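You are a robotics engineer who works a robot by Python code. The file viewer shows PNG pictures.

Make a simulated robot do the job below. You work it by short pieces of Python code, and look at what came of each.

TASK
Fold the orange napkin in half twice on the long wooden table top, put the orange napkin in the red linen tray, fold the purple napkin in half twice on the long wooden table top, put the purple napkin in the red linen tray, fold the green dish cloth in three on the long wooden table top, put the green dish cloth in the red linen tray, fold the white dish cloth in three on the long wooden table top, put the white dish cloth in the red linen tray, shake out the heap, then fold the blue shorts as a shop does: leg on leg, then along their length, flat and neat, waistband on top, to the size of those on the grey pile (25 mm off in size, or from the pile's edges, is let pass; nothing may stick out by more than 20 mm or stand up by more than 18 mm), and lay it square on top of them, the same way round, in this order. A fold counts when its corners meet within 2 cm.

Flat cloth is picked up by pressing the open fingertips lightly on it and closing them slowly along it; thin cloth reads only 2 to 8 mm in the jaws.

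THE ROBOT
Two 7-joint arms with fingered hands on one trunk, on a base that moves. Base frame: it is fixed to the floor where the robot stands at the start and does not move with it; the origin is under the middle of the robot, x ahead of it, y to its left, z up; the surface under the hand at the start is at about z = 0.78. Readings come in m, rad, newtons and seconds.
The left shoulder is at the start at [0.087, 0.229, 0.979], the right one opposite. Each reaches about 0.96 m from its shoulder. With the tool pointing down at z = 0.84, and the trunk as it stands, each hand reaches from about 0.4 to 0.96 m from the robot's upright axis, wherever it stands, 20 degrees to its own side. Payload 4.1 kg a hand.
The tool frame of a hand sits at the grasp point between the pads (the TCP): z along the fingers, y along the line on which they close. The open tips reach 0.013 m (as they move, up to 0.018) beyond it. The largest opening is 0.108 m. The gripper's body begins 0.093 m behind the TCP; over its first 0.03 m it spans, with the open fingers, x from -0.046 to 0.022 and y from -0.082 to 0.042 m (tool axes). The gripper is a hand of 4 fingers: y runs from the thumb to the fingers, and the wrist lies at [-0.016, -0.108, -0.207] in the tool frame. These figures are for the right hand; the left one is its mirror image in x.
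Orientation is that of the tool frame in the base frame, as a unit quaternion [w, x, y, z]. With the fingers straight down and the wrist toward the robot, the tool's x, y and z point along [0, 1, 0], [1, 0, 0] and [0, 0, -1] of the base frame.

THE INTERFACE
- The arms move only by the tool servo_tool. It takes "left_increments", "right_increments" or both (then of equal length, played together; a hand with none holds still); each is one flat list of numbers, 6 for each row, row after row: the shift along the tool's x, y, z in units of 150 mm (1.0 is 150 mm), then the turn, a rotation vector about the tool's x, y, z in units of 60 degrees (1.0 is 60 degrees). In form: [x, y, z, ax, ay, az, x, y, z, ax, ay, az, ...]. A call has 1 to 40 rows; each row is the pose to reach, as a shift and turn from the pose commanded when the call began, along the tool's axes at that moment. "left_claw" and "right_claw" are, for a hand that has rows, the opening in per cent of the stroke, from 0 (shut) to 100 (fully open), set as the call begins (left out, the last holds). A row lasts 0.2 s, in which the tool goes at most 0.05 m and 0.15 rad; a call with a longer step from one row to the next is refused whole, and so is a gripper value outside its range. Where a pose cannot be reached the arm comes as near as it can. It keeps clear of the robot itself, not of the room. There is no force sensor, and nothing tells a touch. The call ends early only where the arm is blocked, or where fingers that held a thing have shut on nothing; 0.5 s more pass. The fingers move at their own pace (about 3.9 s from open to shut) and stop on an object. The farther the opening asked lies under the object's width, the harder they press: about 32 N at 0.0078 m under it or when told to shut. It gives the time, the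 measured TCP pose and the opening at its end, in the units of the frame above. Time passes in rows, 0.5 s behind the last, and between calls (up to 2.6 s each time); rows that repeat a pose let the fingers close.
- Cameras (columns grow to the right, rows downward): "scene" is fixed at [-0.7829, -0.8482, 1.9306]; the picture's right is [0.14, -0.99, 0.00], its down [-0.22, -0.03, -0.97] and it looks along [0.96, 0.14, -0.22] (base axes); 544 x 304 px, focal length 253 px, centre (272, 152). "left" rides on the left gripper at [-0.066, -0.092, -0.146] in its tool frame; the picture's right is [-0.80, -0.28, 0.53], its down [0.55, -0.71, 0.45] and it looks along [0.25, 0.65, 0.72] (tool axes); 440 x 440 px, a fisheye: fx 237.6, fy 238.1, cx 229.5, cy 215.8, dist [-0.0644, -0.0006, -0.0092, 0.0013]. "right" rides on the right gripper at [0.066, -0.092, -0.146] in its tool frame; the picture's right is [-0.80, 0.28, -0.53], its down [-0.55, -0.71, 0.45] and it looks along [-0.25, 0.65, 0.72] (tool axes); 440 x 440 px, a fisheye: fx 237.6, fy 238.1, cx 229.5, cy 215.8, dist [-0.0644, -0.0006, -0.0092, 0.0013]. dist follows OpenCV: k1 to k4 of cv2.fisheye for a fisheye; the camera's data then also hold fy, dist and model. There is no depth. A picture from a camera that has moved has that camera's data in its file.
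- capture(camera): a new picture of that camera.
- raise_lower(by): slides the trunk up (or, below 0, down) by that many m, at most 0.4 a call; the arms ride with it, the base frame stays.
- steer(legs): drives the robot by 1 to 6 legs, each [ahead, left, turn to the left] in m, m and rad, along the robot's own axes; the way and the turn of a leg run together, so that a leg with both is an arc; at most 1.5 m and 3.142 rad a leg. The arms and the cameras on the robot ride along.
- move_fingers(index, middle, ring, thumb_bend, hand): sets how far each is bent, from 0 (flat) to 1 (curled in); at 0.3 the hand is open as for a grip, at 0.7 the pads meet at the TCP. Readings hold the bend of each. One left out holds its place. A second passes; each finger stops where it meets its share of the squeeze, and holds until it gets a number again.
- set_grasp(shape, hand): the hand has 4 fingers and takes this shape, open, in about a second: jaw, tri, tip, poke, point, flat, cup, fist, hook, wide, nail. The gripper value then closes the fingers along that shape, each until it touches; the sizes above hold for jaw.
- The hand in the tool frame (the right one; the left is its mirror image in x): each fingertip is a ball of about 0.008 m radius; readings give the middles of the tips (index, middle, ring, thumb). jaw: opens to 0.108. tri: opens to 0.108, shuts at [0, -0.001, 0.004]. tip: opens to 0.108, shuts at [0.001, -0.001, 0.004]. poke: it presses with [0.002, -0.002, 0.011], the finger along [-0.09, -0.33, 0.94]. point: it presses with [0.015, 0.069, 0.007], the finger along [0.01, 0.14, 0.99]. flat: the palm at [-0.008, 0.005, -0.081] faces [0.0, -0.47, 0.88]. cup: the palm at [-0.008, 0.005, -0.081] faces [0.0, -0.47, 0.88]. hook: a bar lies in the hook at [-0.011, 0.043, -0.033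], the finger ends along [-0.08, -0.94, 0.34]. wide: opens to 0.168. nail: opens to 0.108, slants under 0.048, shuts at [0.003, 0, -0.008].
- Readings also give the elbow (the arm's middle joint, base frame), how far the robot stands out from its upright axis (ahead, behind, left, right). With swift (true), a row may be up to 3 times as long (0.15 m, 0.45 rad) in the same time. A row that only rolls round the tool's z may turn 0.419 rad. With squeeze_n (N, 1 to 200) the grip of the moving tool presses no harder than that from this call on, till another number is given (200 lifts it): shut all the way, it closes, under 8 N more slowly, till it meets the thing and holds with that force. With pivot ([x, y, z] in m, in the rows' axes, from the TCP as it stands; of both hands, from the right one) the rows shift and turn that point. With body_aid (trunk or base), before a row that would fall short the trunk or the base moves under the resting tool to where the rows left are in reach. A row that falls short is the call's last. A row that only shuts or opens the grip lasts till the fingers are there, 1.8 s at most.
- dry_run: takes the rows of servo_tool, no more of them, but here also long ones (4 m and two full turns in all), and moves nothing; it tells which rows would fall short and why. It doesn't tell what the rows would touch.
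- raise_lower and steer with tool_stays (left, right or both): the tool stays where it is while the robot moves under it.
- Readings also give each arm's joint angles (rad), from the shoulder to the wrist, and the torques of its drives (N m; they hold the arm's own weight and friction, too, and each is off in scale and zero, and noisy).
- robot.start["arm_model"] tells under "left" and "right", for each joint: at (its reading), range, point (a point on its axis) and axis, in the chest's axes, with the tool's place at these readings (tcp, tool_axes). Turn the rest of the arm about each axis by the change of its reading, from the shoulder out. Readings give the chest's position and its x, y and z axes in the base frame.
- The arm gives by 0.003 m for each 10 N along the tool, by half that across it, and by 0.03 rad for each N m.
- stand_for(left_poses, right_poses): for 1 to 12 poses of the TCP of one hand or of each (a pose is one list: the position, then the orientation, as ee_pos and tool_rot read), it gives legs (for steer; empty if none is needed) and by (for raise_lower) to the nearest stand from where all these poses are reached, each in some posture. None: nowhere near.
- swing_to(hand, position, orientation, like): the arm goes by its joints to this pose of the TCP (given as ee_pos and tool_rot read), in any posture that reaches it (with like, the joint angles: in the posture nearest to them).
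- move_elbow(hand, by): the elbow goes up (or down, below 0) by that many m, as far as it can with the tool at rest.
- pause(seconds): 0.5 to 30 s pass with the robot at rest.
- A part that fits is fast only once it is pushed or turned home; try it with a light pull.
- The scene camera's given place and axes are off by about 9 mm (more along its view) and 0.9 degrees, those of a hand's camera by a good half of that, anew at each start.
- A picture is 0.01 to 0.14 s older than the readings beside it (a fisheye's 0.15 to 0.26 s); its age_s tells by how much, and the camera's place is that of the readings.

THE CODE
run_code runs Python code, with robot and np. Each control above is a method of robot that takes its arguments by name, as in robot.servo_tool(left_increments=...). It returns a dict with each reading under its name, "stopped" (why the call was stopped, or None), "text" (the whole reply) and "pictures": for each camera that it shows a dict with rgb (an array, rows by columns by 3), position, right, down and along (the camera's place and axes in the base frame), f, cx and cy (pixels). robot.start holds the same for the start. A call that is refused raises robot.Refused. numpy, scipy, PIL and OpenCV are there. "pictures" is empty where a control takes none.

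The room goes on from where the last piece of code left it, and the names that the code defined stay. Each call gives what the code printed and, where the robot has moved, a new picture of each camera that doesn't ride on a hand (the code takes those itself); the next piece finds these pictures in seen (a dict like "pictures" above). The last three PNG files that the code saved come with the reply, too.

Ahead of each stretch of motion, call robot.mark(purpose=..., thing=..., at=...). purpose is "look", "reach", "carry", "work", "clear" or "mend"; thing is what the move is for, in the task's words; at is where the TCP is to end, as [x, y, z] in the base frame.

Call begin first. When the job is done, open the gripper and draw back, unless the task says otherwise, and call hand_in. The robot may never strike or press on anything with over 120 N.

Request:
begin()

```text
The code runs in /workdir/runs/start0.
t: 0.0
left_ee_pos: [0.5547, -0.0942, 1.1287]
left_tool_rot: [0.0, 0.706, 0.708, 0.0]
left_grip_width: 0.1074
left_shape: jaw
left_bend: [0.3, 0.3, 0.3, 0.3]
left_fingertips: [[-0.0088, 0.0603, 0.0043], [0.0108, 0.0607, 0.0041], [0.0279, 0.0615, -0.0005], [0.0077, -0.0615, 0.0016]]
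left_joint angles: [2.234, 0.581, -1.218, 1.194, -1.56, 1.705, -2.033]
left_joint torques: [20.34, 7.54, 6.79, -3.58, 0.18, -0.3, 0.14]
left_elbow: [0.377, 0.232, 1.232]
right_ee_pos: [0.4602, -0.4936, 0.9785]
right_tool_rot: [0.0, 0.707, 0.707, 0.0]
right_grip_width: 0.1078
right_shape: jaw
right_bend: [0.3, 0.3, 0.3, 0.3]
right_fingertips: [[0.0101, 0.0607, 0.0042], [-0.01, 0.062, 0.0035], [-0.0272, 0.0622, -0.001], [-0.0071, -0.0612, 0.0017]]
right_joint angles: [-0.131, 1.665, 0.784, 2.152, 1.649, -1.525, 0.614]
right_joint torques: [8.97, 16.26, 9.34, 0.13, -1.89, 0.56, -0.09]
right_elbow: [0.082, -0.619, 1.002]
trunk travel left (down, up): [-0.453, 0.487]
robot x, y, heading: [-0.001, 0.0013, -0.003]
stands out: [0.64, 0.29, 0.31, 0.7]
chest position: [0.0029, -0.0021, 0.9456]
chest axes: [[1.0, 0.0, -0.003], [0.0, 1.0, 0.0023], [0.003, -0.0023, 1.0]]
at 0 s; pictures: scene
```

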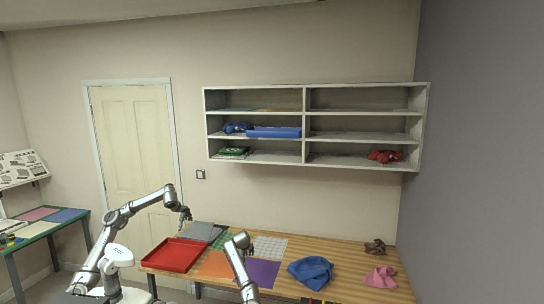

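```python
import numpy as np, cv2
from PIL import Image
print(robot.start.keys())
print(robot.start['arm_model'])
sc=robot.start['pictures']['scene']
print({k:v for k,v in sc.items() if k!='rgb'})
im=Image.fromarray(sc['rgb']).crop((120,200,430,304)).resize((1550,520),Image.LANCZOS); im.save('s.png')
for h in ['left','right']:
    r=robot.capture(camera=h)
    p=r['pictures'][h]
    print({k:v for k,v in p.items() if k!='rgb'})
    Image.fromarray(p['rgb']).resize((880,880),Image.LANCZOS).save(h+'.png')
print(r['text'])
```

```text
dict_keys(['stopped', 'text', 't', 'left_ee_pos', 'left_tool_rot', 'left_grip_width', 'left_shape', 'left_bend', 'left_fingertips', 'left_joint angles', 'left_joint torques', 'left_elbow', 'right_ee_pos', 'right_tool_rot', 'right_grip_width', 'right_shape', 'right_bend', 'right_fingertips', 'right_joint angles', 'right_joint torques', 'right_elbow', 'trunk travel left (down, up)', 'robot x, y, heading', 'stands out', 'chest position', 'chest axes', 'pictures', 'arm_model'])
{'left': {'at': [2.23367, 0.58119, -1.21789, 1.19328, -1.56085, 1.70536, -2.03278], 'range': [[-1.15192, 2.96706], [-0.40143, 2.56563], [-2.56563, 2.56563], [0.03491, 2.51327], [-2.86234, 2.86234], [-2.00713, 2.00713], [-3.00197, 3.00197]], 'point': [[0.0671, 0.1678, 0.0001], [0.0842, 0.2311, 0.0336], [0.1709, 0.2417, 0.1081], [0.3731, 0.2351, 0.2867], [0.424, 0.1558, 0.344], [0.4385, -0.0722, 0.3935], [0.4718, -0.0723, 0.3498]], 'axis': [[0.0009, -0.956, -0.2933], [-0.6176, -0.2312, 0.7517], [-0.7553, -0.092, -0.6489], [0.6553, -0.1178, -0.7461], [-0.2711, 0.8853, -0.3779], [0.7115, 0.4487, 0.5408], [-0.606, 0.0024, 0.7954]], 'slides': [False, False, False, False, False, False, False], 'tcp': [0.5478, -0.0891, 0.1872], 'tool_axes': [[-0.0012, 1.0, -0.0038], [1.0, 0.0012,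 0.0053], [0.0053, -0.0038, -1.0]]}, 'right': {'at': [-0.13125, 1.66452, 0.78295, 2.15234, 1.64986, -1.52594, 0.61505], 'range': [[-1.15192, 2.96706], [-0.40143, 2.56563], [-2.56563, 2.56563], [0.03491, 2.51327], [-2.86234, 2.86234], [-2.00713, 2.00713], [-3.00197, 3.00197]], 'point': [[0.0671, -0.1635, 0.0009], [0.0643, -0.237, 0.0012], [0.0612, -0.3513, 0.0124], [0.0789, -0.6168, 0.0578], [0.1633, -0.5812, 0.1191], [0.345, -0.5045, 0.2446], [0.3783, -0.5047, 0.2009]], 'axis': [[-0.0009, -0.9547, 0.2977], [-0.9918, 0.039, 0.122], [-0.0271, -0.9949, 0.0975], [-0.6108, 0.0937, 0.7862], [0.6761, 0.5785, 0.4563], [0.459, -0.8151, 0.3533], [0.606, -0.0035, -0.7954]], 'slides': [False, False, False, False, False, False, False], 'tcp': [0.4543, -0.4892, 0.0382], 'tool_axes': [[-0.0001, 1.0, -0.0044], [1.0, 0.0001, 0.0053], [0.0053, -0.0044, -1.0]]}}
{'position': array([-0.7829, -0.8482,  1.9306]), 'right': array([ 0.1436, -0.9896,  0.    ]), 'down': array([-0.2205, -0.032 , -0.9749]), 'along': array([ 0.9648,  0.14  , -0.2228]), 'f': 253.3, 'cx': 272.0, 'cy': 152.0, 'age_s': 0.051}
{'position': array([ 0.464 , -0.1599,  1.2746]), 'right': array([-0.2832, -0.7977, -0.5325]), 'down': array([-0.7063,  0.5491, -0.4469]), 'along': array([ 0.6488,  0.2495, -0.7189]), 'f': 237.6, 'cx': 229.5, 'cy': 215.8, 'fy': 238.1, 'dist': array([-0.0644, -0.0006, -0.0092,  0.0013]), 'model': 'fisheye', 'age_s': 0.212}
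{'position': array([ 0.3688, -0.4276,  1.1249]), 'right': array([ 0.2829, -0.7979,  0.5324]), 'down': array([-0.7064, -0.5488, -0.4471]), 'along': array([ 0.6489, -0.2496, -0.7188]), 'f': 237.6, 'cx': 229.5, 'cy': 215.8, 'fy': 238.1, 'dist': array([-0.0644, -0.0006, -0.0092,  0.0013]), 'model': 'fisheye', 'age_s': 0.178}
taken
at 0 s; pictures: s.png, left.png, right.png
```

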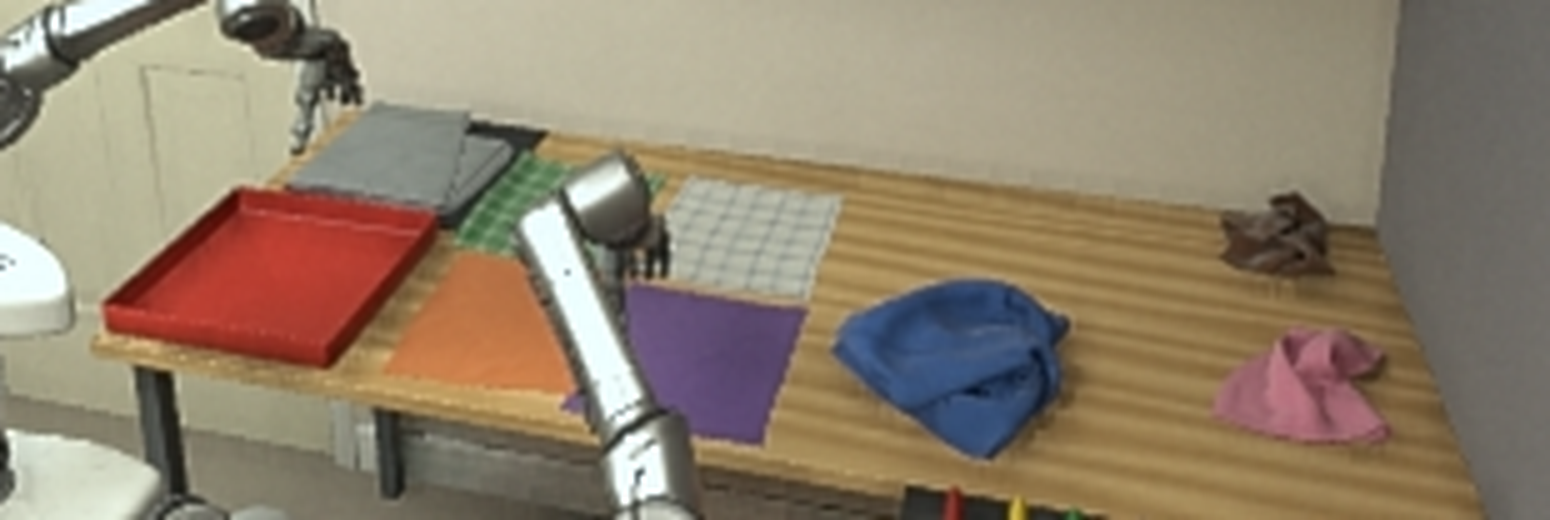

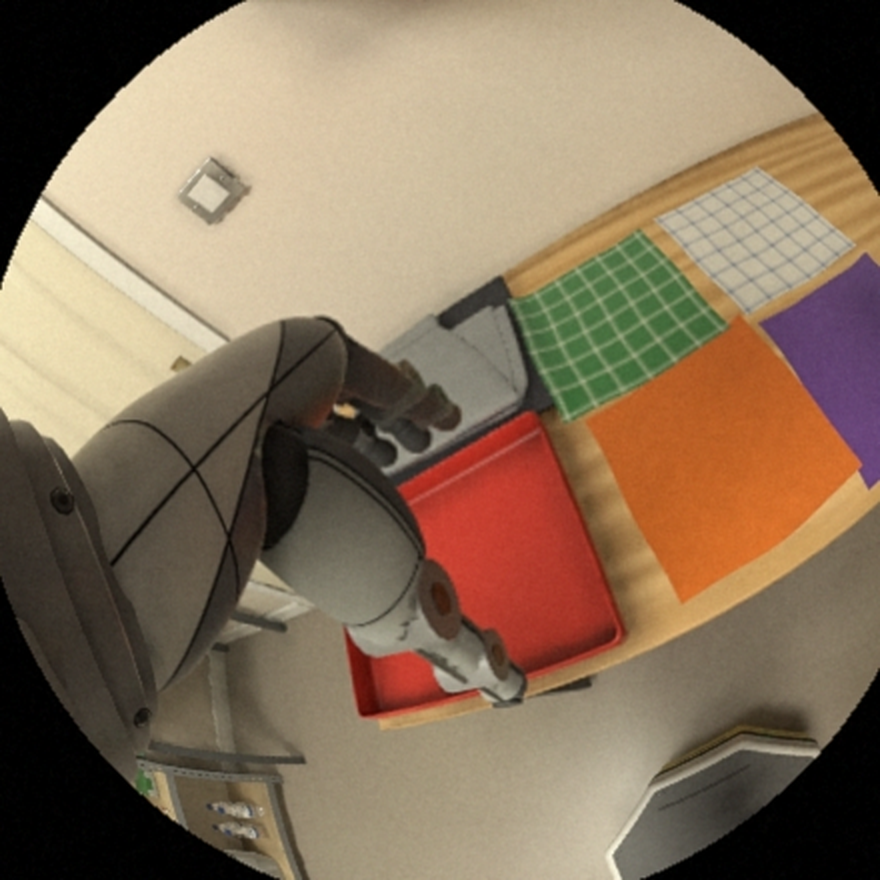

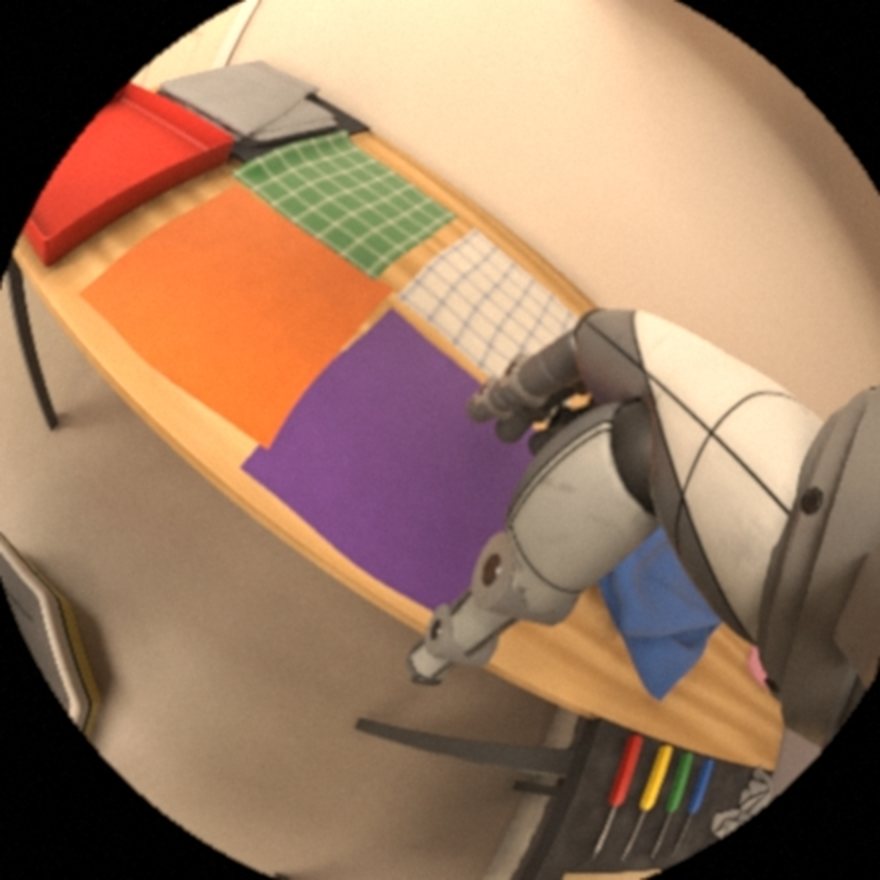

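```python
from scipy.spatial.transform import Rotation as Rot, Slerp
def proj(p,P):
    P=np.asarray(P,float); d=P-p['position']
    x=d@p['right']; y=d@p['down']; z=d@p['along']
    if p.get('model')=='fisheye':
        r=np.hypot(x,y)+1e-12; th=np.arctan2(r,z); k=p['dist']
        td=th*(1+k[0]*th**2+k[1]*th**4+k[2]*th**6+k[3]*th**8)
        u=p['cx']+p['f']*td*x/r; v=p['cy']+p['fy']*td*y/r
        u=np.where(th<1.35,u,-100)
    else:
        u=p['cx']+p['f']*x/z; v=p['cy']+p['f']*y/z
    return np.stack([u,v],-1)
def ray(p,u,v):
    if p.get('model')=='fisheye':
        a=(u-p['cx'])/p['f']; b=(v-p['cy'])/p['fy']; td=np.hypot(a,b); th=td; k=p['dist']
        for i in range(30):
            th=th-(th*(1+k[0]*th**2+k[1]*th**4+k[2]*th**6+k[3]*th**8)-td)/(1+3*k[0]*th**2+5*k[1]*th**4+7*k[2]*th**6+9*k[3]*th**8)
        d=np.sin(th)*(a*p['right']+b*p['down'])/td+np.cos(th)*p['along']
    else:
        d=(u-p['cx'])/p['f']*p['right']+(v-p['cy'])/p['f']*p['down']+p['along']
    return d/np.linalg.norm(d)
def hit(p,u,v,z):
    d=ray(p,u,v); return p['position']+d*(z-p['position'][2])/d[2]
def tri(obs):
    A=np.zeros((3,3));b=np.zeros(3)
    for p,u,v in obs:
        d=ray(p,u,v);M=np.eye(3)-np.outer(d,d);A+=M;b+=M@p['position']
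    X=np.linalg.solve(A,b)
    return X,[np.linalg.norm(np.cross(X-p['position'],ray(p,u,v))) for p,u,v in obs]
TZ=0.78
def ortho(p,xr,yr,res=0.001,z=None,grid=0.05,name=None):
    # picture: up = +x, left = +y
    z=TZ if z is None else z
    xs=np.arange(xr[1],xr[0],-res); ys=np.arange(yr[1],yr[0],-res)
    X,Y=np.meshgrid(xs,ys,indexing='ij')
    uv=proj(p,np.stack([X,Y,np.full_like(X,z)],-1)).astype(np.float32)
    im=cv2.remap(np.ascontiguousarray(p['rgb']),uv[...,0],uv[...,1],cv2.INTER_CUBIC)
    if grid:
        o=im.copy()
        for x in np.arange(np.ceil(xr[0]/grid)*grid,xr[1],grid):
            r=int(round((xr[1]-x)/res)); cv2.line(o,(0,r),(im.shape[1],r),(255,255,255),1)
        for y in np.arange(np.ceil(yr[0]/grid)*grid,yr[1],grid):
            c=int(round((yr[1]-y)/res)); cv2.line(o,(c,0),(c,im.shape[0]),(255,255,255),1)
        im=cv2.addWeighted(im,0.75,o,0.25,0)
        for x in np.arange(np.ceil(xr[0]/grid)*grid,xr[1],grid):
            r=int(round((xr[1]-x)/res)); cv2.putText(im,'%.2f'%x,(2,r-2),0,0.4,(0,255,255),1)
        for y in np.arange(np.ceil(yr[0]/grid)*grid,yr[1],grid):
            c=int(round((yr[1]-y)/res)); cv2.putText(im,'%.2f'%y,(c-16,12),0,0.4,(0,255,255),1)
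    if name: Image.fromarray(im).save(name)
    return im
def cap(h):
    return robot.capture(camera=h)['pictures'][h]
L0=cap('left');R0=cap('right');S0=cap('scene')
ortho(L0,(0.25,1.15),(-0.9,0.4),0.001,name='l.png',grid=0.1)
ortho(R0,(0.25,1.15),(-1.0,0.3),0.001,name='r.png',grid=0.1)
ortho(S0,(0.1,1.2),(-1.7,0.4),0.0015,name='s.png',grid=0.1)
for nm,a,b in [('orange near left',(683,601),(81,294)),('orange near right',(861,467),(269,449)),('orange far right',(740,315),(392,288)),('green far right',(640,231),(456,216)),('green near left',(566,420),(235,172)),('white near left',(749,313),(398,296)),('white far left',(656,217),(476,229)),('purple far left',(762,323),(393,308))]:
    print(nm,tri([(L0,a[0]/2-.25,a[1]/2-.25),(R0,b[0]/2-.25,b[1]/2-.25)]))
```

```text
orange near left (array([ 0.55127287, -0.14581582,  0.77604837]), [np.float64(0.004468927526903361), np.float64(0.0044689275269033735)])
orange near right (array([ 0.54223122, -0.3998409 ,  0.78246492]), [np.float64(0.004514913954360014), np.float64(0.004514913954360169)])
orange far right (array([ 0.79682411, -0.40501387,  0.78595095]), [np.float64(0.0007272859999943586), np.float64(0.0007272859999942122)])
green far right (array([ 1.04698711, -0.40749353,  0.78285534]), [np.float64(0.0008845904591873425), np.float64(0.0008845904591870423)])
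green near left (array([ 0.82794148, -0.13004795,  0.77847286]), [np.float64(0.003385363975934268), np.float64(0.0033853639759341943)])
white near left (array([ 0.78963895, -0.41643136,  0.78737006]), [np.float64(0.000477948721158862), np.float64(0.00047794872115892393)])
white far left (array([ 1.0482279 , -0.44661049,  0.78627958]), [np.float64(0.0012836628091966614), np.float64(0.00128366280919678)])
purple far left (array([ 0.76594976, -0.41973437,  0.78774011]), [np.float64(0.0012696993374154337), np.float64(0.0012696993374156067)])
at 0 s; pictures: l.png, r.png, s.png
```

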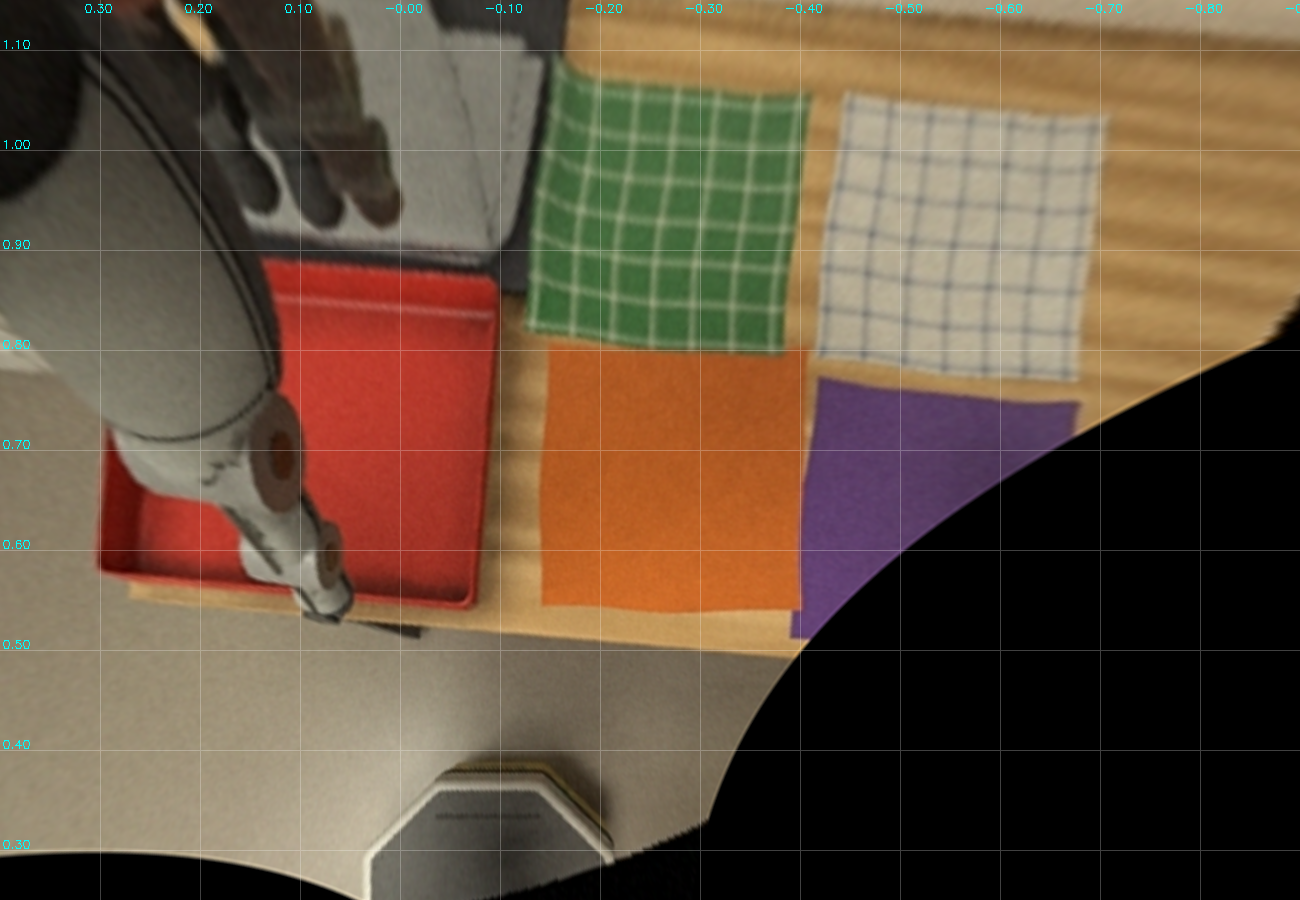

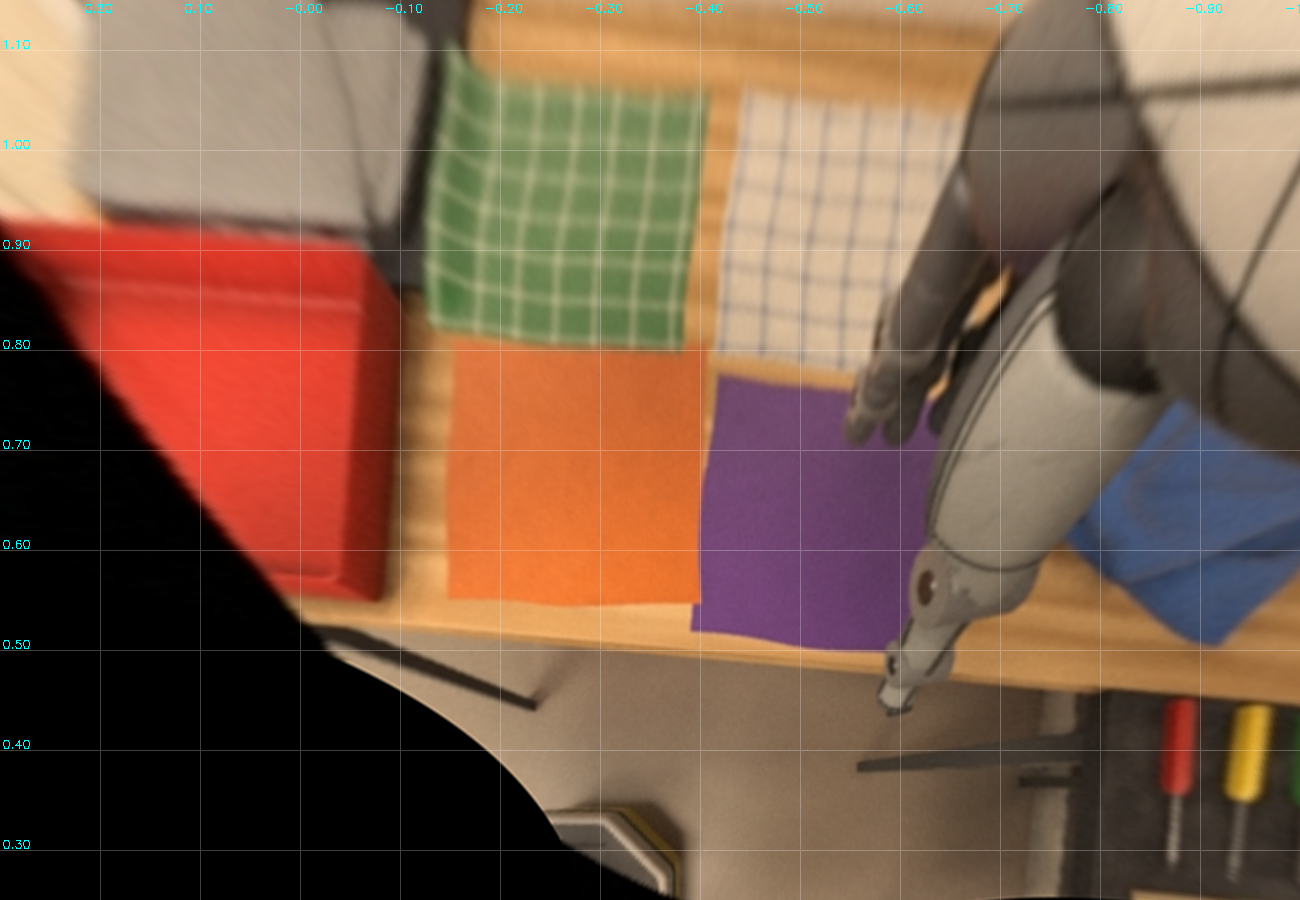

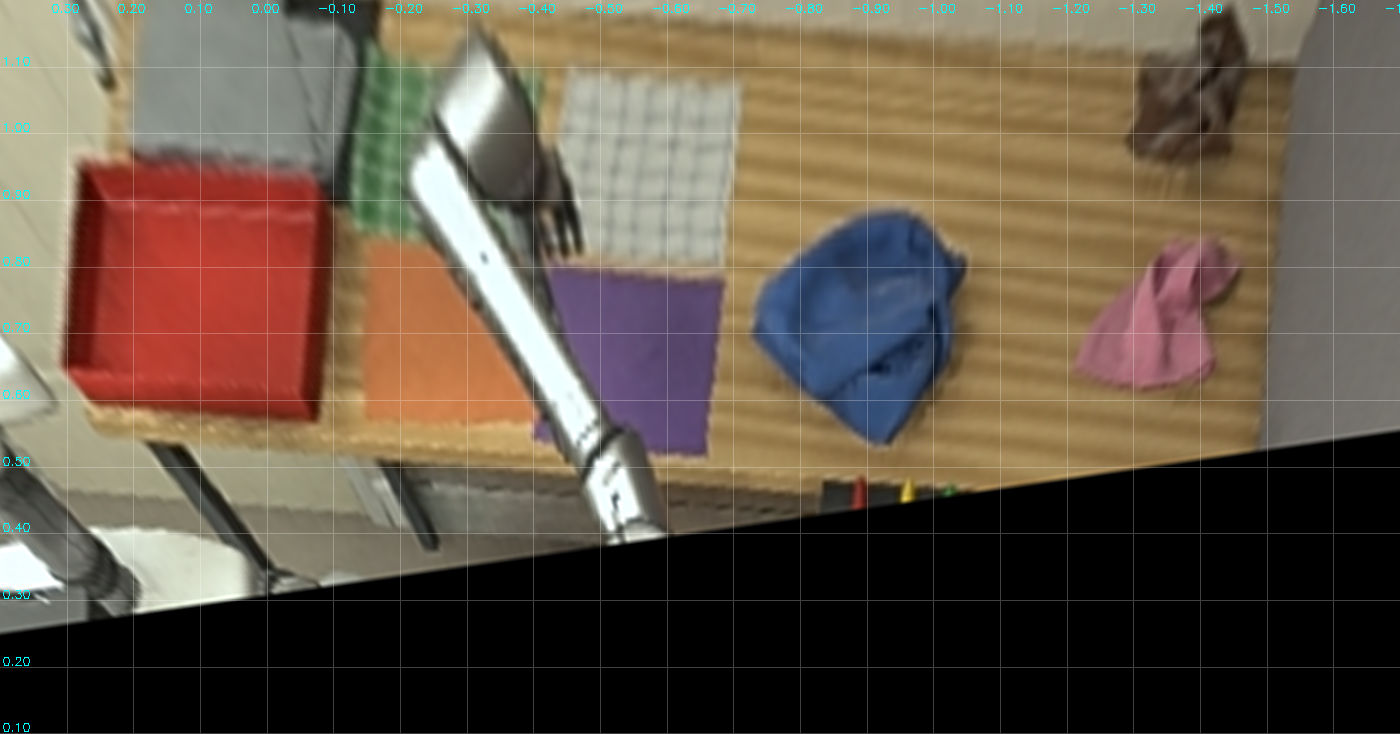

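```python
from scipy.optimize import least_squares
AM=robot.start['arm_model']
def q2R(q): return Rot.from_quat([q[1],q[2],q[3],q[0]])
def R2q(R):
    q=R.as_quat(); return [float(q[3]),float(q[0]),float(q[1]),float(q[2])]
def fk(h,q):
    m=AM[h]; R=np.eye(3); t=np.zeros(3); pts=[]
    for i in range(7):
        p=np.array(m['point'][i]); a=np.array(m['axis'][i]); a=a/np.linalg.norm(a)
        pts.append(R@p+t)
        Ri=Rot.from_rotvec(a*(q[i]-m['at'][i])).as_matrix()
        t=R@(p-Ri@p)+t; R=R@Ri
    return R@np.array(m['tcp'])+t, R@np.array(m['tool_axes']).T, np.array(pts)
ST=dict(robot.start)
def chest(st=None):
    st=st or ST
    return np.array(st['chest position']), np.array(st['chest axes']).T
def ik(h,pos,R,q0,cp,cR,w=0.01):
    rg=np.array(AM[h]['range']); q0=np.clip(q0,rg[:,0]+1e-3,rg[:,1]-1e-3)
    pl=cR.T@(np.array(pos)-cp); Rl=cR.T@R.as_matrix()
    def f(q):
        p,Rm,_=fk(h,q)
        return np.r_[(p-pl)*5,Rot.from_matrix(Rm@Rl.T).as_rotvec(),w*(q-q0)]
    s=least_squares(f,q0,bounds=(rg[:,0],rg[:,1]))
    e=f(s.x); return s.x,np.linalg.norm(e[:3])/5,np.linalg.norm(e[3:6]),np.minimum(s.x-rg[:,0],rg[:,1]-s.x).min()
RD=Rot.from_matrix(np.array([[0,1,0],[1,0,0],[0,0,-1.]]).T)
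def ori(yaw=0,pitch=0,roll=0):
    # yaw about base z (deg); pitch>0: fingers point forward (along tool y), wrist sinks; roll about tool y
    return Rot.from_euler('z',yaw,degrees=True)*RD*Rot.from_euler('x',-pitch,degrees=True)*Rot.from_euler('y',roll,degrees=True)
print(ori(0,30).as_matrix()[:,2])
np.set_printoptions(precision=4,suppress=True,linewidth=200)
for h in ['left','right']:
    p,Rm,pts=fk(h,ST[h+'_joint angles']); cp,cR=chest(); print(cp+cR@p,ST[h+'_ee_pos'])
q0=np.array(ST['right_joint angles'])
for cz in [0.9456,1.1,1.25]:
  for x in [0.35,0.45,0.65,0.85]:
    for yaw in [0,45,90,-45]:
        out=[]
        for h,s in [('right',-1),('left',1)]:
            q,e1,e2,mg=ik(h,[x,s*0.1,0.79],ori(-s*yaw),np.array(ST[h+'_joint angles']),np.array([0,0,cz]),np.eye(3))
            el=fk(h,q)[2][3]+[0,0,cz]
            out.append('%s e=%.3f %.2f m=%.2f el=%s'%(h,e1,e2,mg,np.round(el,2)))
        print(cz,x,yaw,out)
print(hit(L0,745/2,735/2,0.3),hit(L0,745/2,735/2,0.2))
Image.fromarray(R0['rgb']).crop((240,300,440,440)).resize((1200,840),Image.LANCZOS).save('r.png')
Image.fromarray(R0['rgb']).crop((50,10,230,130)).resize((1260,840),Image.LANCZOS).save('r2.png')
Image.fromarray(L0['rgb']).crop((170,110,330,260)).resize((1120,1050),Image.LANCZOS).save('l.png')
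```

```text
[ 0.5        0.        -0.8660254]
[ 0.5508 -0.0919  1.1309] [0.5547, -0.0942, 1.1287]
[ 0.4576 -0.4915  0.9821] [0.4602, -0.4936, 0.9785]
0.9456 0.35 0 ['right e=0.063 0.35 m=0.00 el=[ 0.29 -0.46  1.14]', 'left e=0.010 0.06 m=0.00 el=[0.25 0.18 1.33]']
0.9456 0.35 45 ['right e=0.045 0.26 m=0.00 el=[ 0.29 -0.48  1.14]', 'left e=0.005 0.03 m=0.00 el=[0.37 0.44 0.79]']
0.9456 0.35 90 ['right e=0.025 0.15 m=0.00 el=[ 0.35 -0.37  0.71]', 'left e=0.020 0.16 m=0.00 el=[0.36 0.51 0.95]']
0.9456 0.35 -45 ['right e=0.071 0.39 m=0.00 el=[ 0.29 -0.46  1.15]', 'left e=0.000 0.00 m=0.13 el=[0.42 0.28 1.15]']
0.9456 0.45 0 ['right e=0.025 0.13 m=0.00 el=[ 0.3  -0.47  1.14]', 'left e=0.000 0.00 m=0.17 el=[0.4  0.43 1.08]']
0.9456 0.45 45 ['right e=0.000 0.00 m=0.01 el=[ 0.28 -0.48  1.14]', 'left e=0.000 0.00 m=0.24 el=[0.34 0.51 1.06]']
0.9456 0.45 90 ['right e=0.000 0.00 m=0.12 el=[ 0.35 -0.44  0.77]', 'left e=0.000 0.00 m=0.01 el=[0.31 0.3  1.28]']
0.9456 0.45 -45 ['right e=0.053 0.29 m=0.00 el=[ 0.29 -0.46  1.14]', 'left e=0.000 0.00 m=0.20 el=[0.43 0.34 1.11]']
0.9456 0.65 0 ['right e=0.069 0.23 m=0.00 el=[ 0.3  -0.47  1.13]', 'left e=0.000 0.00 m=0.79 el=[0.41 0.42 1.06]']
0.9456 0.65 45 ['right e=0.059 0.16 m=0.00 el=[ 0.3  -0.47  1.13]', 'left e=0.001 0.02 m=0.00 el=[0.4  0.46 1.  ]']
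0.9456 0.65 90 ['right e=0.000 0.00 m=0.26 el=[ 0.42 -0.36  0.81]', 'left e=0.000 0.00 m=0.03 el=[0.4  0.27 1.19]']
0.9456 0.65 -45 ['right e=0.095 0.42 m=0.00 el=[ 0.3  -0.47  1.13]', 'left e=0.000 0.00 m=0.36 el=[0.44 0.34 1.07]']
0.9456 0.85 0 ['right e=0.187 0.38 m=0.00 el=[ 0.3  -0.47  1.13]', 'left e=0.000 0.00 m=0.45 el=[0.47 0.3  1.01]']
0.9456 0.85 45 ['right e=0.000 0.00 m=0.67 el=[ 0.47 -0.27  0.9 ]', 'left e=0.028 0.32 m=0.00 el=[0.45 0.36 1.02]']
0.9456 0.85 90 ['right e=0.021 0.12 m=0.33 el=[ 0.47 -0.22  0.98]', 'left e=0.026 0.15 m=0.00 el=[0.47 0.19 0.99]']
0.9456 0.85 -45 ['right e=0.198 0.59 m=0.00 el=[ 0.3  -0.47  1.13]', 'left e=0.000 0.00 m=0.34 el=[0.47 0.19 1.01]']
1.1 0.35 0 ['right e=0.003 0.01 m=0.00 el=[ 0.01 -0.07  0.76]', 'left e=0.004 0.02 m=0.00 el=[0.43 0.13 1.28]']
1.1 0.35 45 ['right e=0.018 0.09 m=0.00 el=[ 0.4  -0.43  1.21]', 'left e=0.001 0.01 m=0.00 el=[0.25 0.49 0.87]']
1.1 0.35 90 ['right e=0.015 0.07 m=0.00 el=[ 0.19 -0.33  0.75]', 'left e=0.000 0.00 m=0.22 el=[0.41 0.39 1.27]']
1.1 0.35 -45 ['right e=0.114 0.54 m=0.00 el=[ 0.3  -0.47  1.28]', 'left e=0.000 0.00 m=0.00 el=[0.47 0.28 1.08]']
1.1 0.45 0 ['right e=0.000 0.00 m=0.00 el=[ 0.26 -0.38  0.8 ]', 'left e=0.000 0.00 m=0.19 el=[0.43 0.42 1.11]']
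1.1 0.45 45 ['right e=0.000 0.00 m=0.02 el=[ 0.23 -0.43  0.81]', 'left e=0.000 0.00 m=0.26 el=[0.37 0.49 1.13]']
1.1 0.45 90 ['right e=0.000 0.00 m=0.19 el=[ 0.27 -0.45  0.84]', 'left e=0.000 0.00 m=0.14 el=[0.42 0.33 1.31]']
1.1 0.45 -45 ['right e=0.102 0.44 m=0.00 el=[ 0.3  -0.47  1.28]', 'left e=0.000 0.00 m=0.15 el=[0.46 0.33 1.11]']
1.1 0.65 0 ['right e=0.148 0.25 m=0.00 el=[ 0.3  -0.48  1.28]', 'left e=0.000 0.00 m=0.64 el=[0.43 0.4  1.13]']
1.1 0.65 45 ['right e=0.000 0.00 m=0.62 el=[ 0.34 -0.39  0.86]', 'left e=0.000 0.00 m=0.00 el=[0.41 0.45 1.1 ]']
1.1 0.65 90 ['right e=0.000 0.00 m=0.44 el=[ 0.38 -0.36  0.89]', 'left e=0.000 0.00 m=0.07 el=[0.45 0.27 1.25]']
1.1 0.65 -45 ['right e=0.160 0.47 m=0.00 el=[ 0.3  -0.47  1.28]', 'left e=0.000 0.00 m=0.47 el=[0.46 0.32 1.13]']
1.1 0.85 0 ['right e=0.000 0.00 m=0.66 el=[ 0.43 -0.25  0.95]', 'left e=0.000 0.00 m=0.50 el=[0.47 0.28 1.08]']
1.1 0.85 45 ['right e=0.000 0.00 m=0.69 el=[ 0.45 -0.25  0.98]', 'left e=0.027 0.31 m=0.00 el=[0.46 0.34 1.11]']
1.1 0.85 90 ['right e=0.026 0.15 m=0.33 el=[ 0.47 -0.22  1.06]', 'left e=0.031 0.17 m=0.00 el=[0.47 0.19 1.07]']
1.1 0.85 -45 ['right e=0.268 0.57 m=0.00 el=[ 0.3  -0.47  1.28]', 'left e=0.000 0.00 m=0.15 el=[0.46 0.16 1.07]']
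1.25 0.35 0 ['right e=0.000 0.00 m=0.22 el=[ 0.02 -0.34  0.88]', 'left e=0.000 0.00 m=0.01 el=[0.41 0.38 1.12]']
1.25 0.35 45 ['right e=0.000 0.00 m=0.12 el=[ 0.04 -0.41  0.91]', 'left e=0.000 0.00 m=0.00 el=[0.35 0.49 1.14]']
1.25 0.35 90 ['right e=0.000 0.00 m=0.17 el=[ 0.13 -0.45  0.94]', 'left e=0.000 0.00 m=0.29 el=[0.42 0.42 1.25]']
1.25 0.35 -45 ['right e=0.000 0.00 m=0.00 el=[ 0.06 -0.27  0.87]', 'left e=0.000 0.00 m=0.03 el=[0.42 0.31 1.09]']
1.25 0.45 0 ['right e=0.000 0.00 m=0.37 el=[ 0.12 -0.35  0.89]', 'left e=0.000 0.00 m=0.12 el=[0.42 0.4  1.15]']
1.25 0.45 45 ['right e=0.000 0.00 m=0.31 el=[ 0.14 -0.41  0.91]', 'left e=0.000 0.00 m=0.24 el=[0.37 0.47 1.17]']
1.25 0.45 90 ['right e=0.000 0.00 m=0.43 el=[ 0.21 -0.43  0.95]', 'left e=0.000 0.00 m=0.25 el=[0.46 0.34 1.3 ]']
1.25 0.45 -45 ['right e=0.000 0.00 m=0.00 el=[ 0.36 -0.37  1.04]', 'left e=0.000 0.00 m=0.24 el=[0.44 0.32 1.14]']
1.25 0.65 0 ['right e=0.000 0.00 m=0.68 el=[ 0.28 -0.31  0.93]', 'left e=0.000 0.00 m=0.40 el=[0.44 0.38 1.18]']
1.25 0.65 45 ['right e=0.000 0.00 m=0.82 el=[ 0.29 -0.36  0.96]', 'left e=0.001 0.01 m=0.00 el=[0.43 0.4  1.21]']
1.25 0.65 90 ['right e=0.000 0.00 m=0.64 el=[ 0.35 -0.33  1.  ]', 'left e=0.000 0.00 m=0.05 el=[0.47 0.26 1.27]']
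1.25 0.65 -45 ['right e=0.000 0.00 m=0.26 el=[ 0.32 -0.26  0.95]', 'left e=0.000 0.00 m=0.60 el=[0.46 0.29 1.18]']
1.25 0.85 0 ['right e=0.000 0.00 m=0.47 el=[ 0.42 -0.19  1.07]', 'left e=0.001 0.00 m=0.01 el=[0.44 0.18 1.12]']
1.25 0.85 45 ['right e=0.011 0.05 m=0.34 el=[ 0.44 -0.21  1.12]', 'left e=0.035 0.33 m=0.00 el=[0.46 0.29 1.17]']
1.25 0.85 90 ['right e=0.045 0.23 m=0.33 el=[ 0.45 -0.22  1.13]', 'left e=0.051 0.26 m=0.00 el=[0.45 0.19 1.14]']
1.25 0.85 -45 ['right e=0.013 0.06 m=0.33 el=[ 0.43 -0.14  1.12]', 'left e=0.020 0.09 m=0.00 el=[0.44 0.15 1.15]']
[ 0.2817 -0.1314  0.3   ] [ 0.263  -0.1285  0.2   ]
at 0 s; pictures: r.png, r2.png, l.png
```

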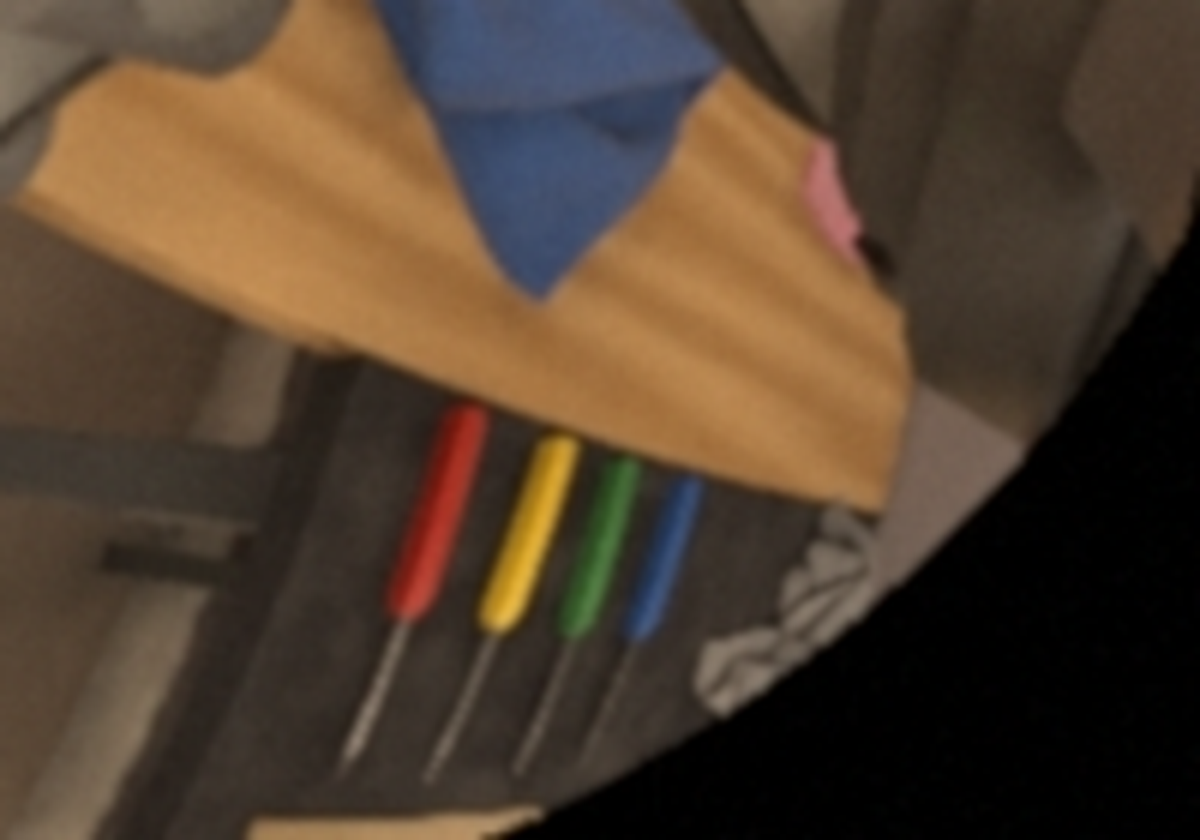

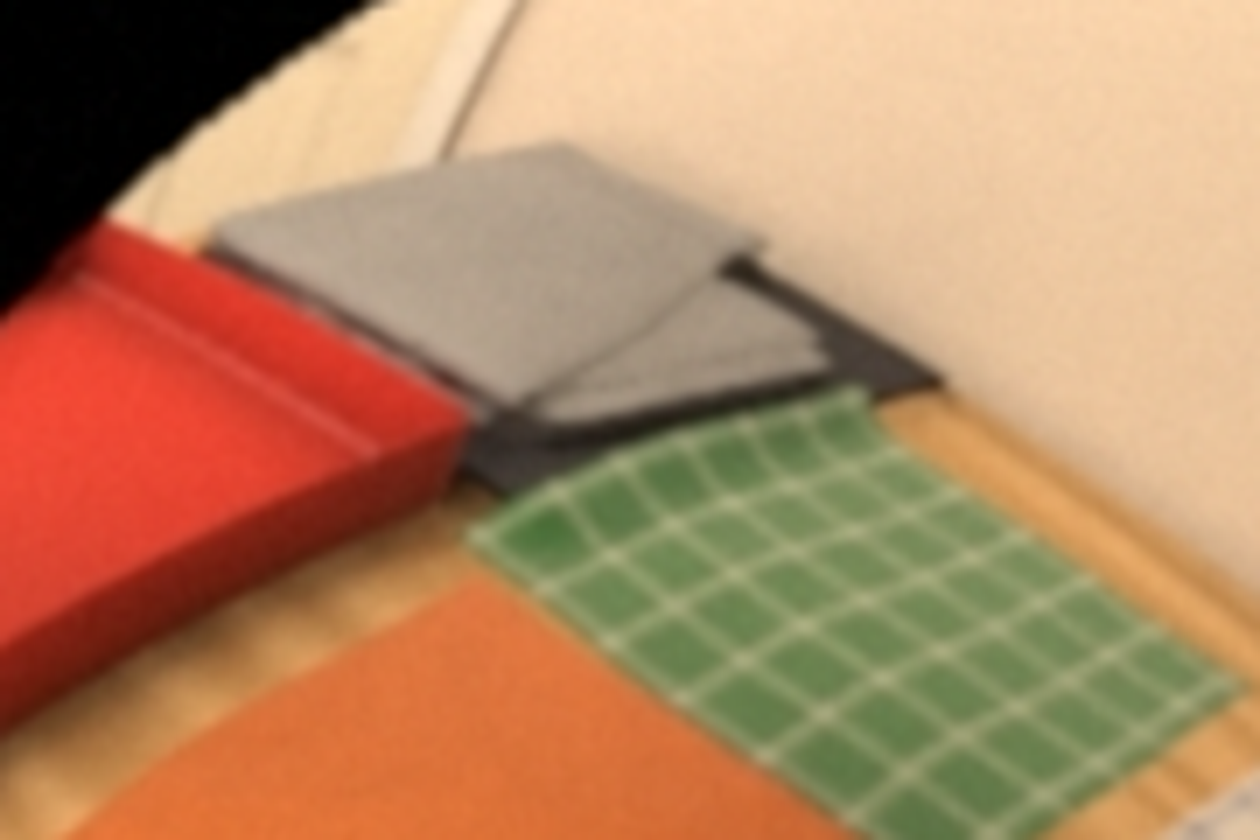

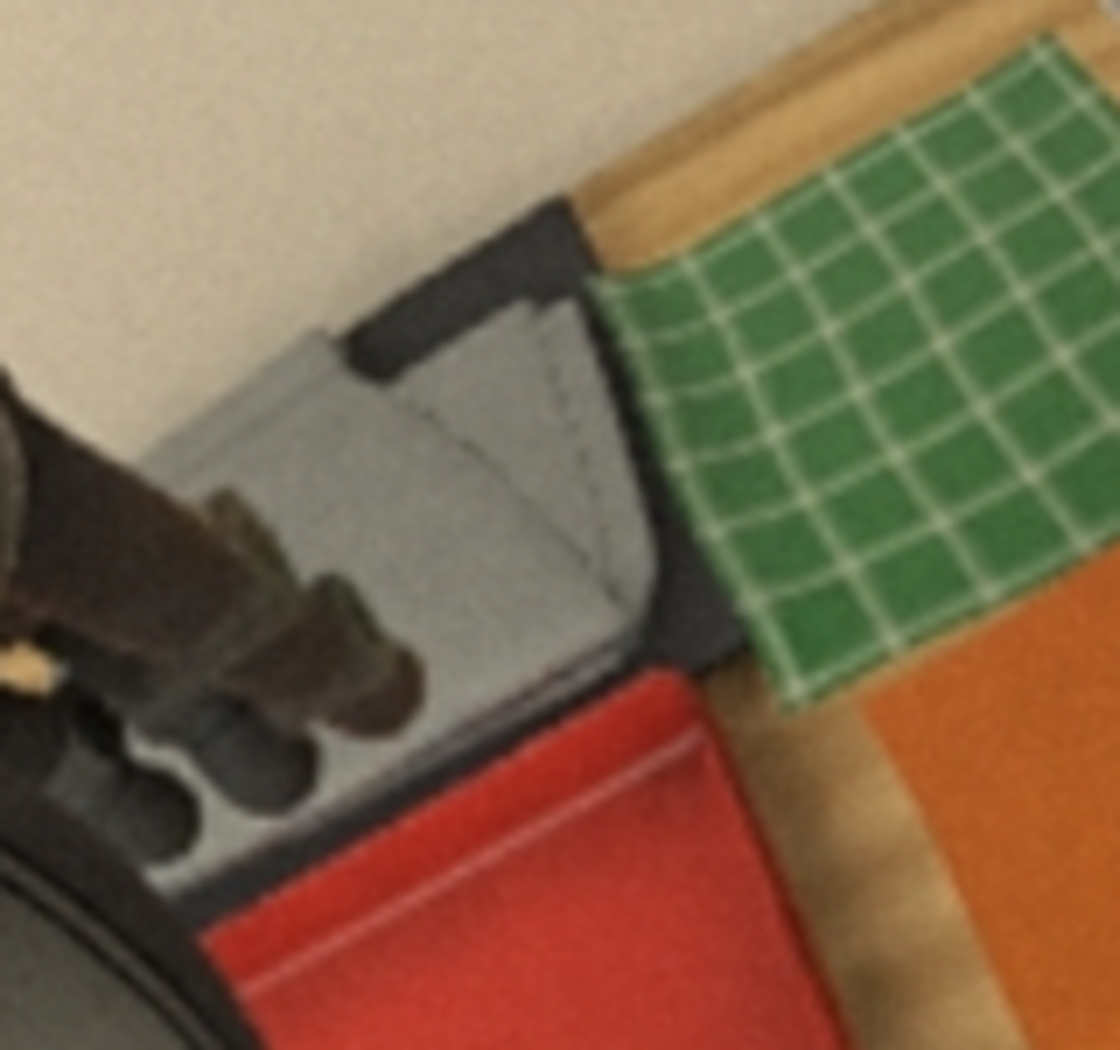

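```python
qr=np.array(ST['right_joint angles']); ql=np.array(ST['left_joint angles'])
print(fk('left',qr)[0],fk('right',qr)[0]); print(fk('left',qr)[1],fk('right',qr)[1])
rng=np.random.default_rng(0)
def allik(h,pos,R,cp,cR=np.eye(3),n=25):
    rg=np.array(AM[h]['range']); mid=rg.mean(1); half=(rg[:,1]-rg[:,0])/2
    pl=cR.T@(np.array(pos)-cp); Rl=cR.T@R.as_matrix(); sols=[]
    def f(q):
        p,Rm,_=fk(h,q)
        return np.r_[(p-pl)*10,2*Rot.from_matrix(Rm@Rl.T).as_rotvec(),0.03*((q-mid)/half)**3]
    for i in range(n):
        s=least_squares(f,rng.uniform(rg[:,0],rg[:,1]),bounds=(rg[:,0],rg[:,1]),max_nfev=60)
        if np.linalg.norm(s.fun[:6])<0.01 and not any(np.abs(s.x-t).max()<0.5 for t in sols): sols.append(s.x)
    return sols
for cz in [0.95,1.2]:
    for pos in [[0.55,-0.1,0.79]]:
        for s in allik('right',pos,ori(15),np.array([0,0,cz]),n=30):
            print(cz,pos,np.round(s,2),np.round(fk('right',s)[2][3]+[0,0,cz],2))
```

```text
[0.4546 0.4936 0.0369] [ 0.4546 -0.4893  0.039 ]
[[ 0.0009  1.      0.0081]
 [ 1.     -0.0009  0.0011]
 [ 0.0011  0.0081 -1.    ]] [[-0.0008  1.      0.0079]
 [ 1.      0.0009 -0.0055]
 [-0.0055  0.0079 -1.    ]]
0.95 [0.55, -0.1, 0.79] [ 1.72  1.09 -1.52  2.05 -1.93  1.08 -1.91] [ 0.38 -0.45  1.09]
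0.95 [0.55, -0.1, 0.79] [ 1.48  1.1  -1.44  2.4   0.91 -1.27  1.52] [ 0.38 -0.48  1.03]
1.2 [0.55, -0.1, 0.79] [ 0.71  0.78 -1.26  2.1   0.28 -1.26  1.27] [ 0.32 -0.46  1.  ]
1.2 [0.55, -0.1, 0.79] [ 1.19  0.86 -1.51  1.93 -2.53  1.03 -1.76] [ 0.41 -0.44  1.15]
1.2 [0.55, -0.1, 0.79] [ 0.32  0.39 -0.71  2.06  0.14 -1.47  0.66] [ 0.22 -0.35  0.87]
at 0 s; pictures: none, as the robot has not moved
```

```python
def ikc(h,pos,R,q0,cp,cR=np.eye(3)):
    rg=np.array(AM[h]['range']); mid=rg.mean(1); half=(rg[:,1]-rg[:,0])/2
    pl=cR.T@(np.array(pos)-cp); Rl=cR.T@R.as_matrix()
    def f(q):
        p,Rm,_=fk(h,q)
        return np.r_[(p-pl)*10,2*Rot.from_matrix(Rm@Rl.T).as_rotvec(),0.03*((q-mid)/half)**3,0.005*(q-q0)]
    s=least_squares(f,np.clip(q0,rg[:,0]+1e-3,rg[:,1]-1e-3),bounds=(rg[:,0],rg[:,1]),max_nfev=40)
    return s.x,np.linalg.norm(s.fun[:6]),np.minimum(s.x-rg[:,0],rg[:,1]-s.x).min()
qA=np.array([1.19,0.86,-1.51,1.93,-2.53,1.03,-1.76]); qB=np.array([0.71,0.78,-1.26,2.1,0.28,-1.26,1.27])
import time;t=time.time()
for cz in [1.05,1.2]:
  for nm,q0 in [('A',qA),('B',qB)]:
    print('cz',cz,nm)
    for yaw in [-45,0,45,90]:
        row=''
        for y in [-0.35,-0.1,0.1]:
            for x in [0.35,0.45,0.6,0.75,0.85]:
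                q,e,mg=ikc('right',[x,y,0.79],ori(yaw),q0,np.array([0,0,cz]))
                row+=(' %.2f'%mg if e<0.01 else '  -- ')
            row+=' |'
        print('%4d'%yaw,row)
print(time.time()-t)
```

```text
cz 1.05 A
 -45   --  0.16 0.65 0.83 0.60 | 0.16 0.38 0.59 0.67 0.31 | 0.42 0.52 0.54 0.37  --  |
   0   --  0.20 0.66 0.39  --  |  --  0.16 0.62 0.92 0.50 | 0.42 0.59 0.79 0.68  --  |
  45  0.16  --   --   --   --  |  --  0.24 0.19  --   --  | 0.26 0.50 0.59  --   --  |
  90   --   --   --   --   --  | 0.16 0.09 0.05 0.05  --  | 0.43  --  0.16  --   --  |
cz 1.05 B
 -45   --   --  0.33 0.61 0.70 |  --  0.00 0.40 0.47 0.58 |  --  0.00 0.41 0.43  --  |
   0   --   --  0.34 0.87 1.03 |  --   --  0.32 0.78 0.91 | 0.05 0.24 0.57 0.69 0.35 |
  45   --  0.10 0.52 0.92  --  |  --   --  0.39 0.97 0.86 | 0.00 0.21 0.62 0.76  --  |
  90  0.12 0.36 0.65 0.41  --  |  --  0.13 0.65 0.67  --  | 0.08 0.33 0.84 0.56  --  |
cz 1.2 A
 -45  0.06 0.32 0.52 0.75 0.21 | 0.37 0.54 0.65 0.77  --  | 0.26 0.38 0.43  --   --  |
   0  0.13 0.31 0.53 0.45  --  | 0.11 0.25 0.41 0.75 0.38 | 0.36 0.54 0.63 0.52  --  |
  45  0.35 0.25 0.09 0.07  --  | 0.11 0.39 0.55  --   --  | 0.22 0.36 0.75  --   --  |
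  90   --   --  0.01  --   --  | 0.35 0.22 0.10 0.00  --  | 0.55 0.36 0.15  --   --  |
cz 1.2 B
 -45  0.03 0.18 0.48 0.68 0.63 |  --  0.09 0.17 0.49  --  |  --  0.01 0.35  --   --  |
   0  0.06 0.21 0.55 1.08 0.80 | 0.09 0.22 0.56 0.89 0.72 | 0.08 0.29 0.56 0.52  --  |
  45  0.30 0.33 0.69 1.04  --  | 0.02 0.20 0.59 0.99  --  | 0.28 0.45 0.80 0.62  --  |
  90  0.24 0.50 0.81  --   --  | 0.09 0.31 0.81 0.74  --  | 0.30 0.52 0.81  --   --  |
22.75754404067993
at 0 s; pictures: none, as the robot has not moved
```

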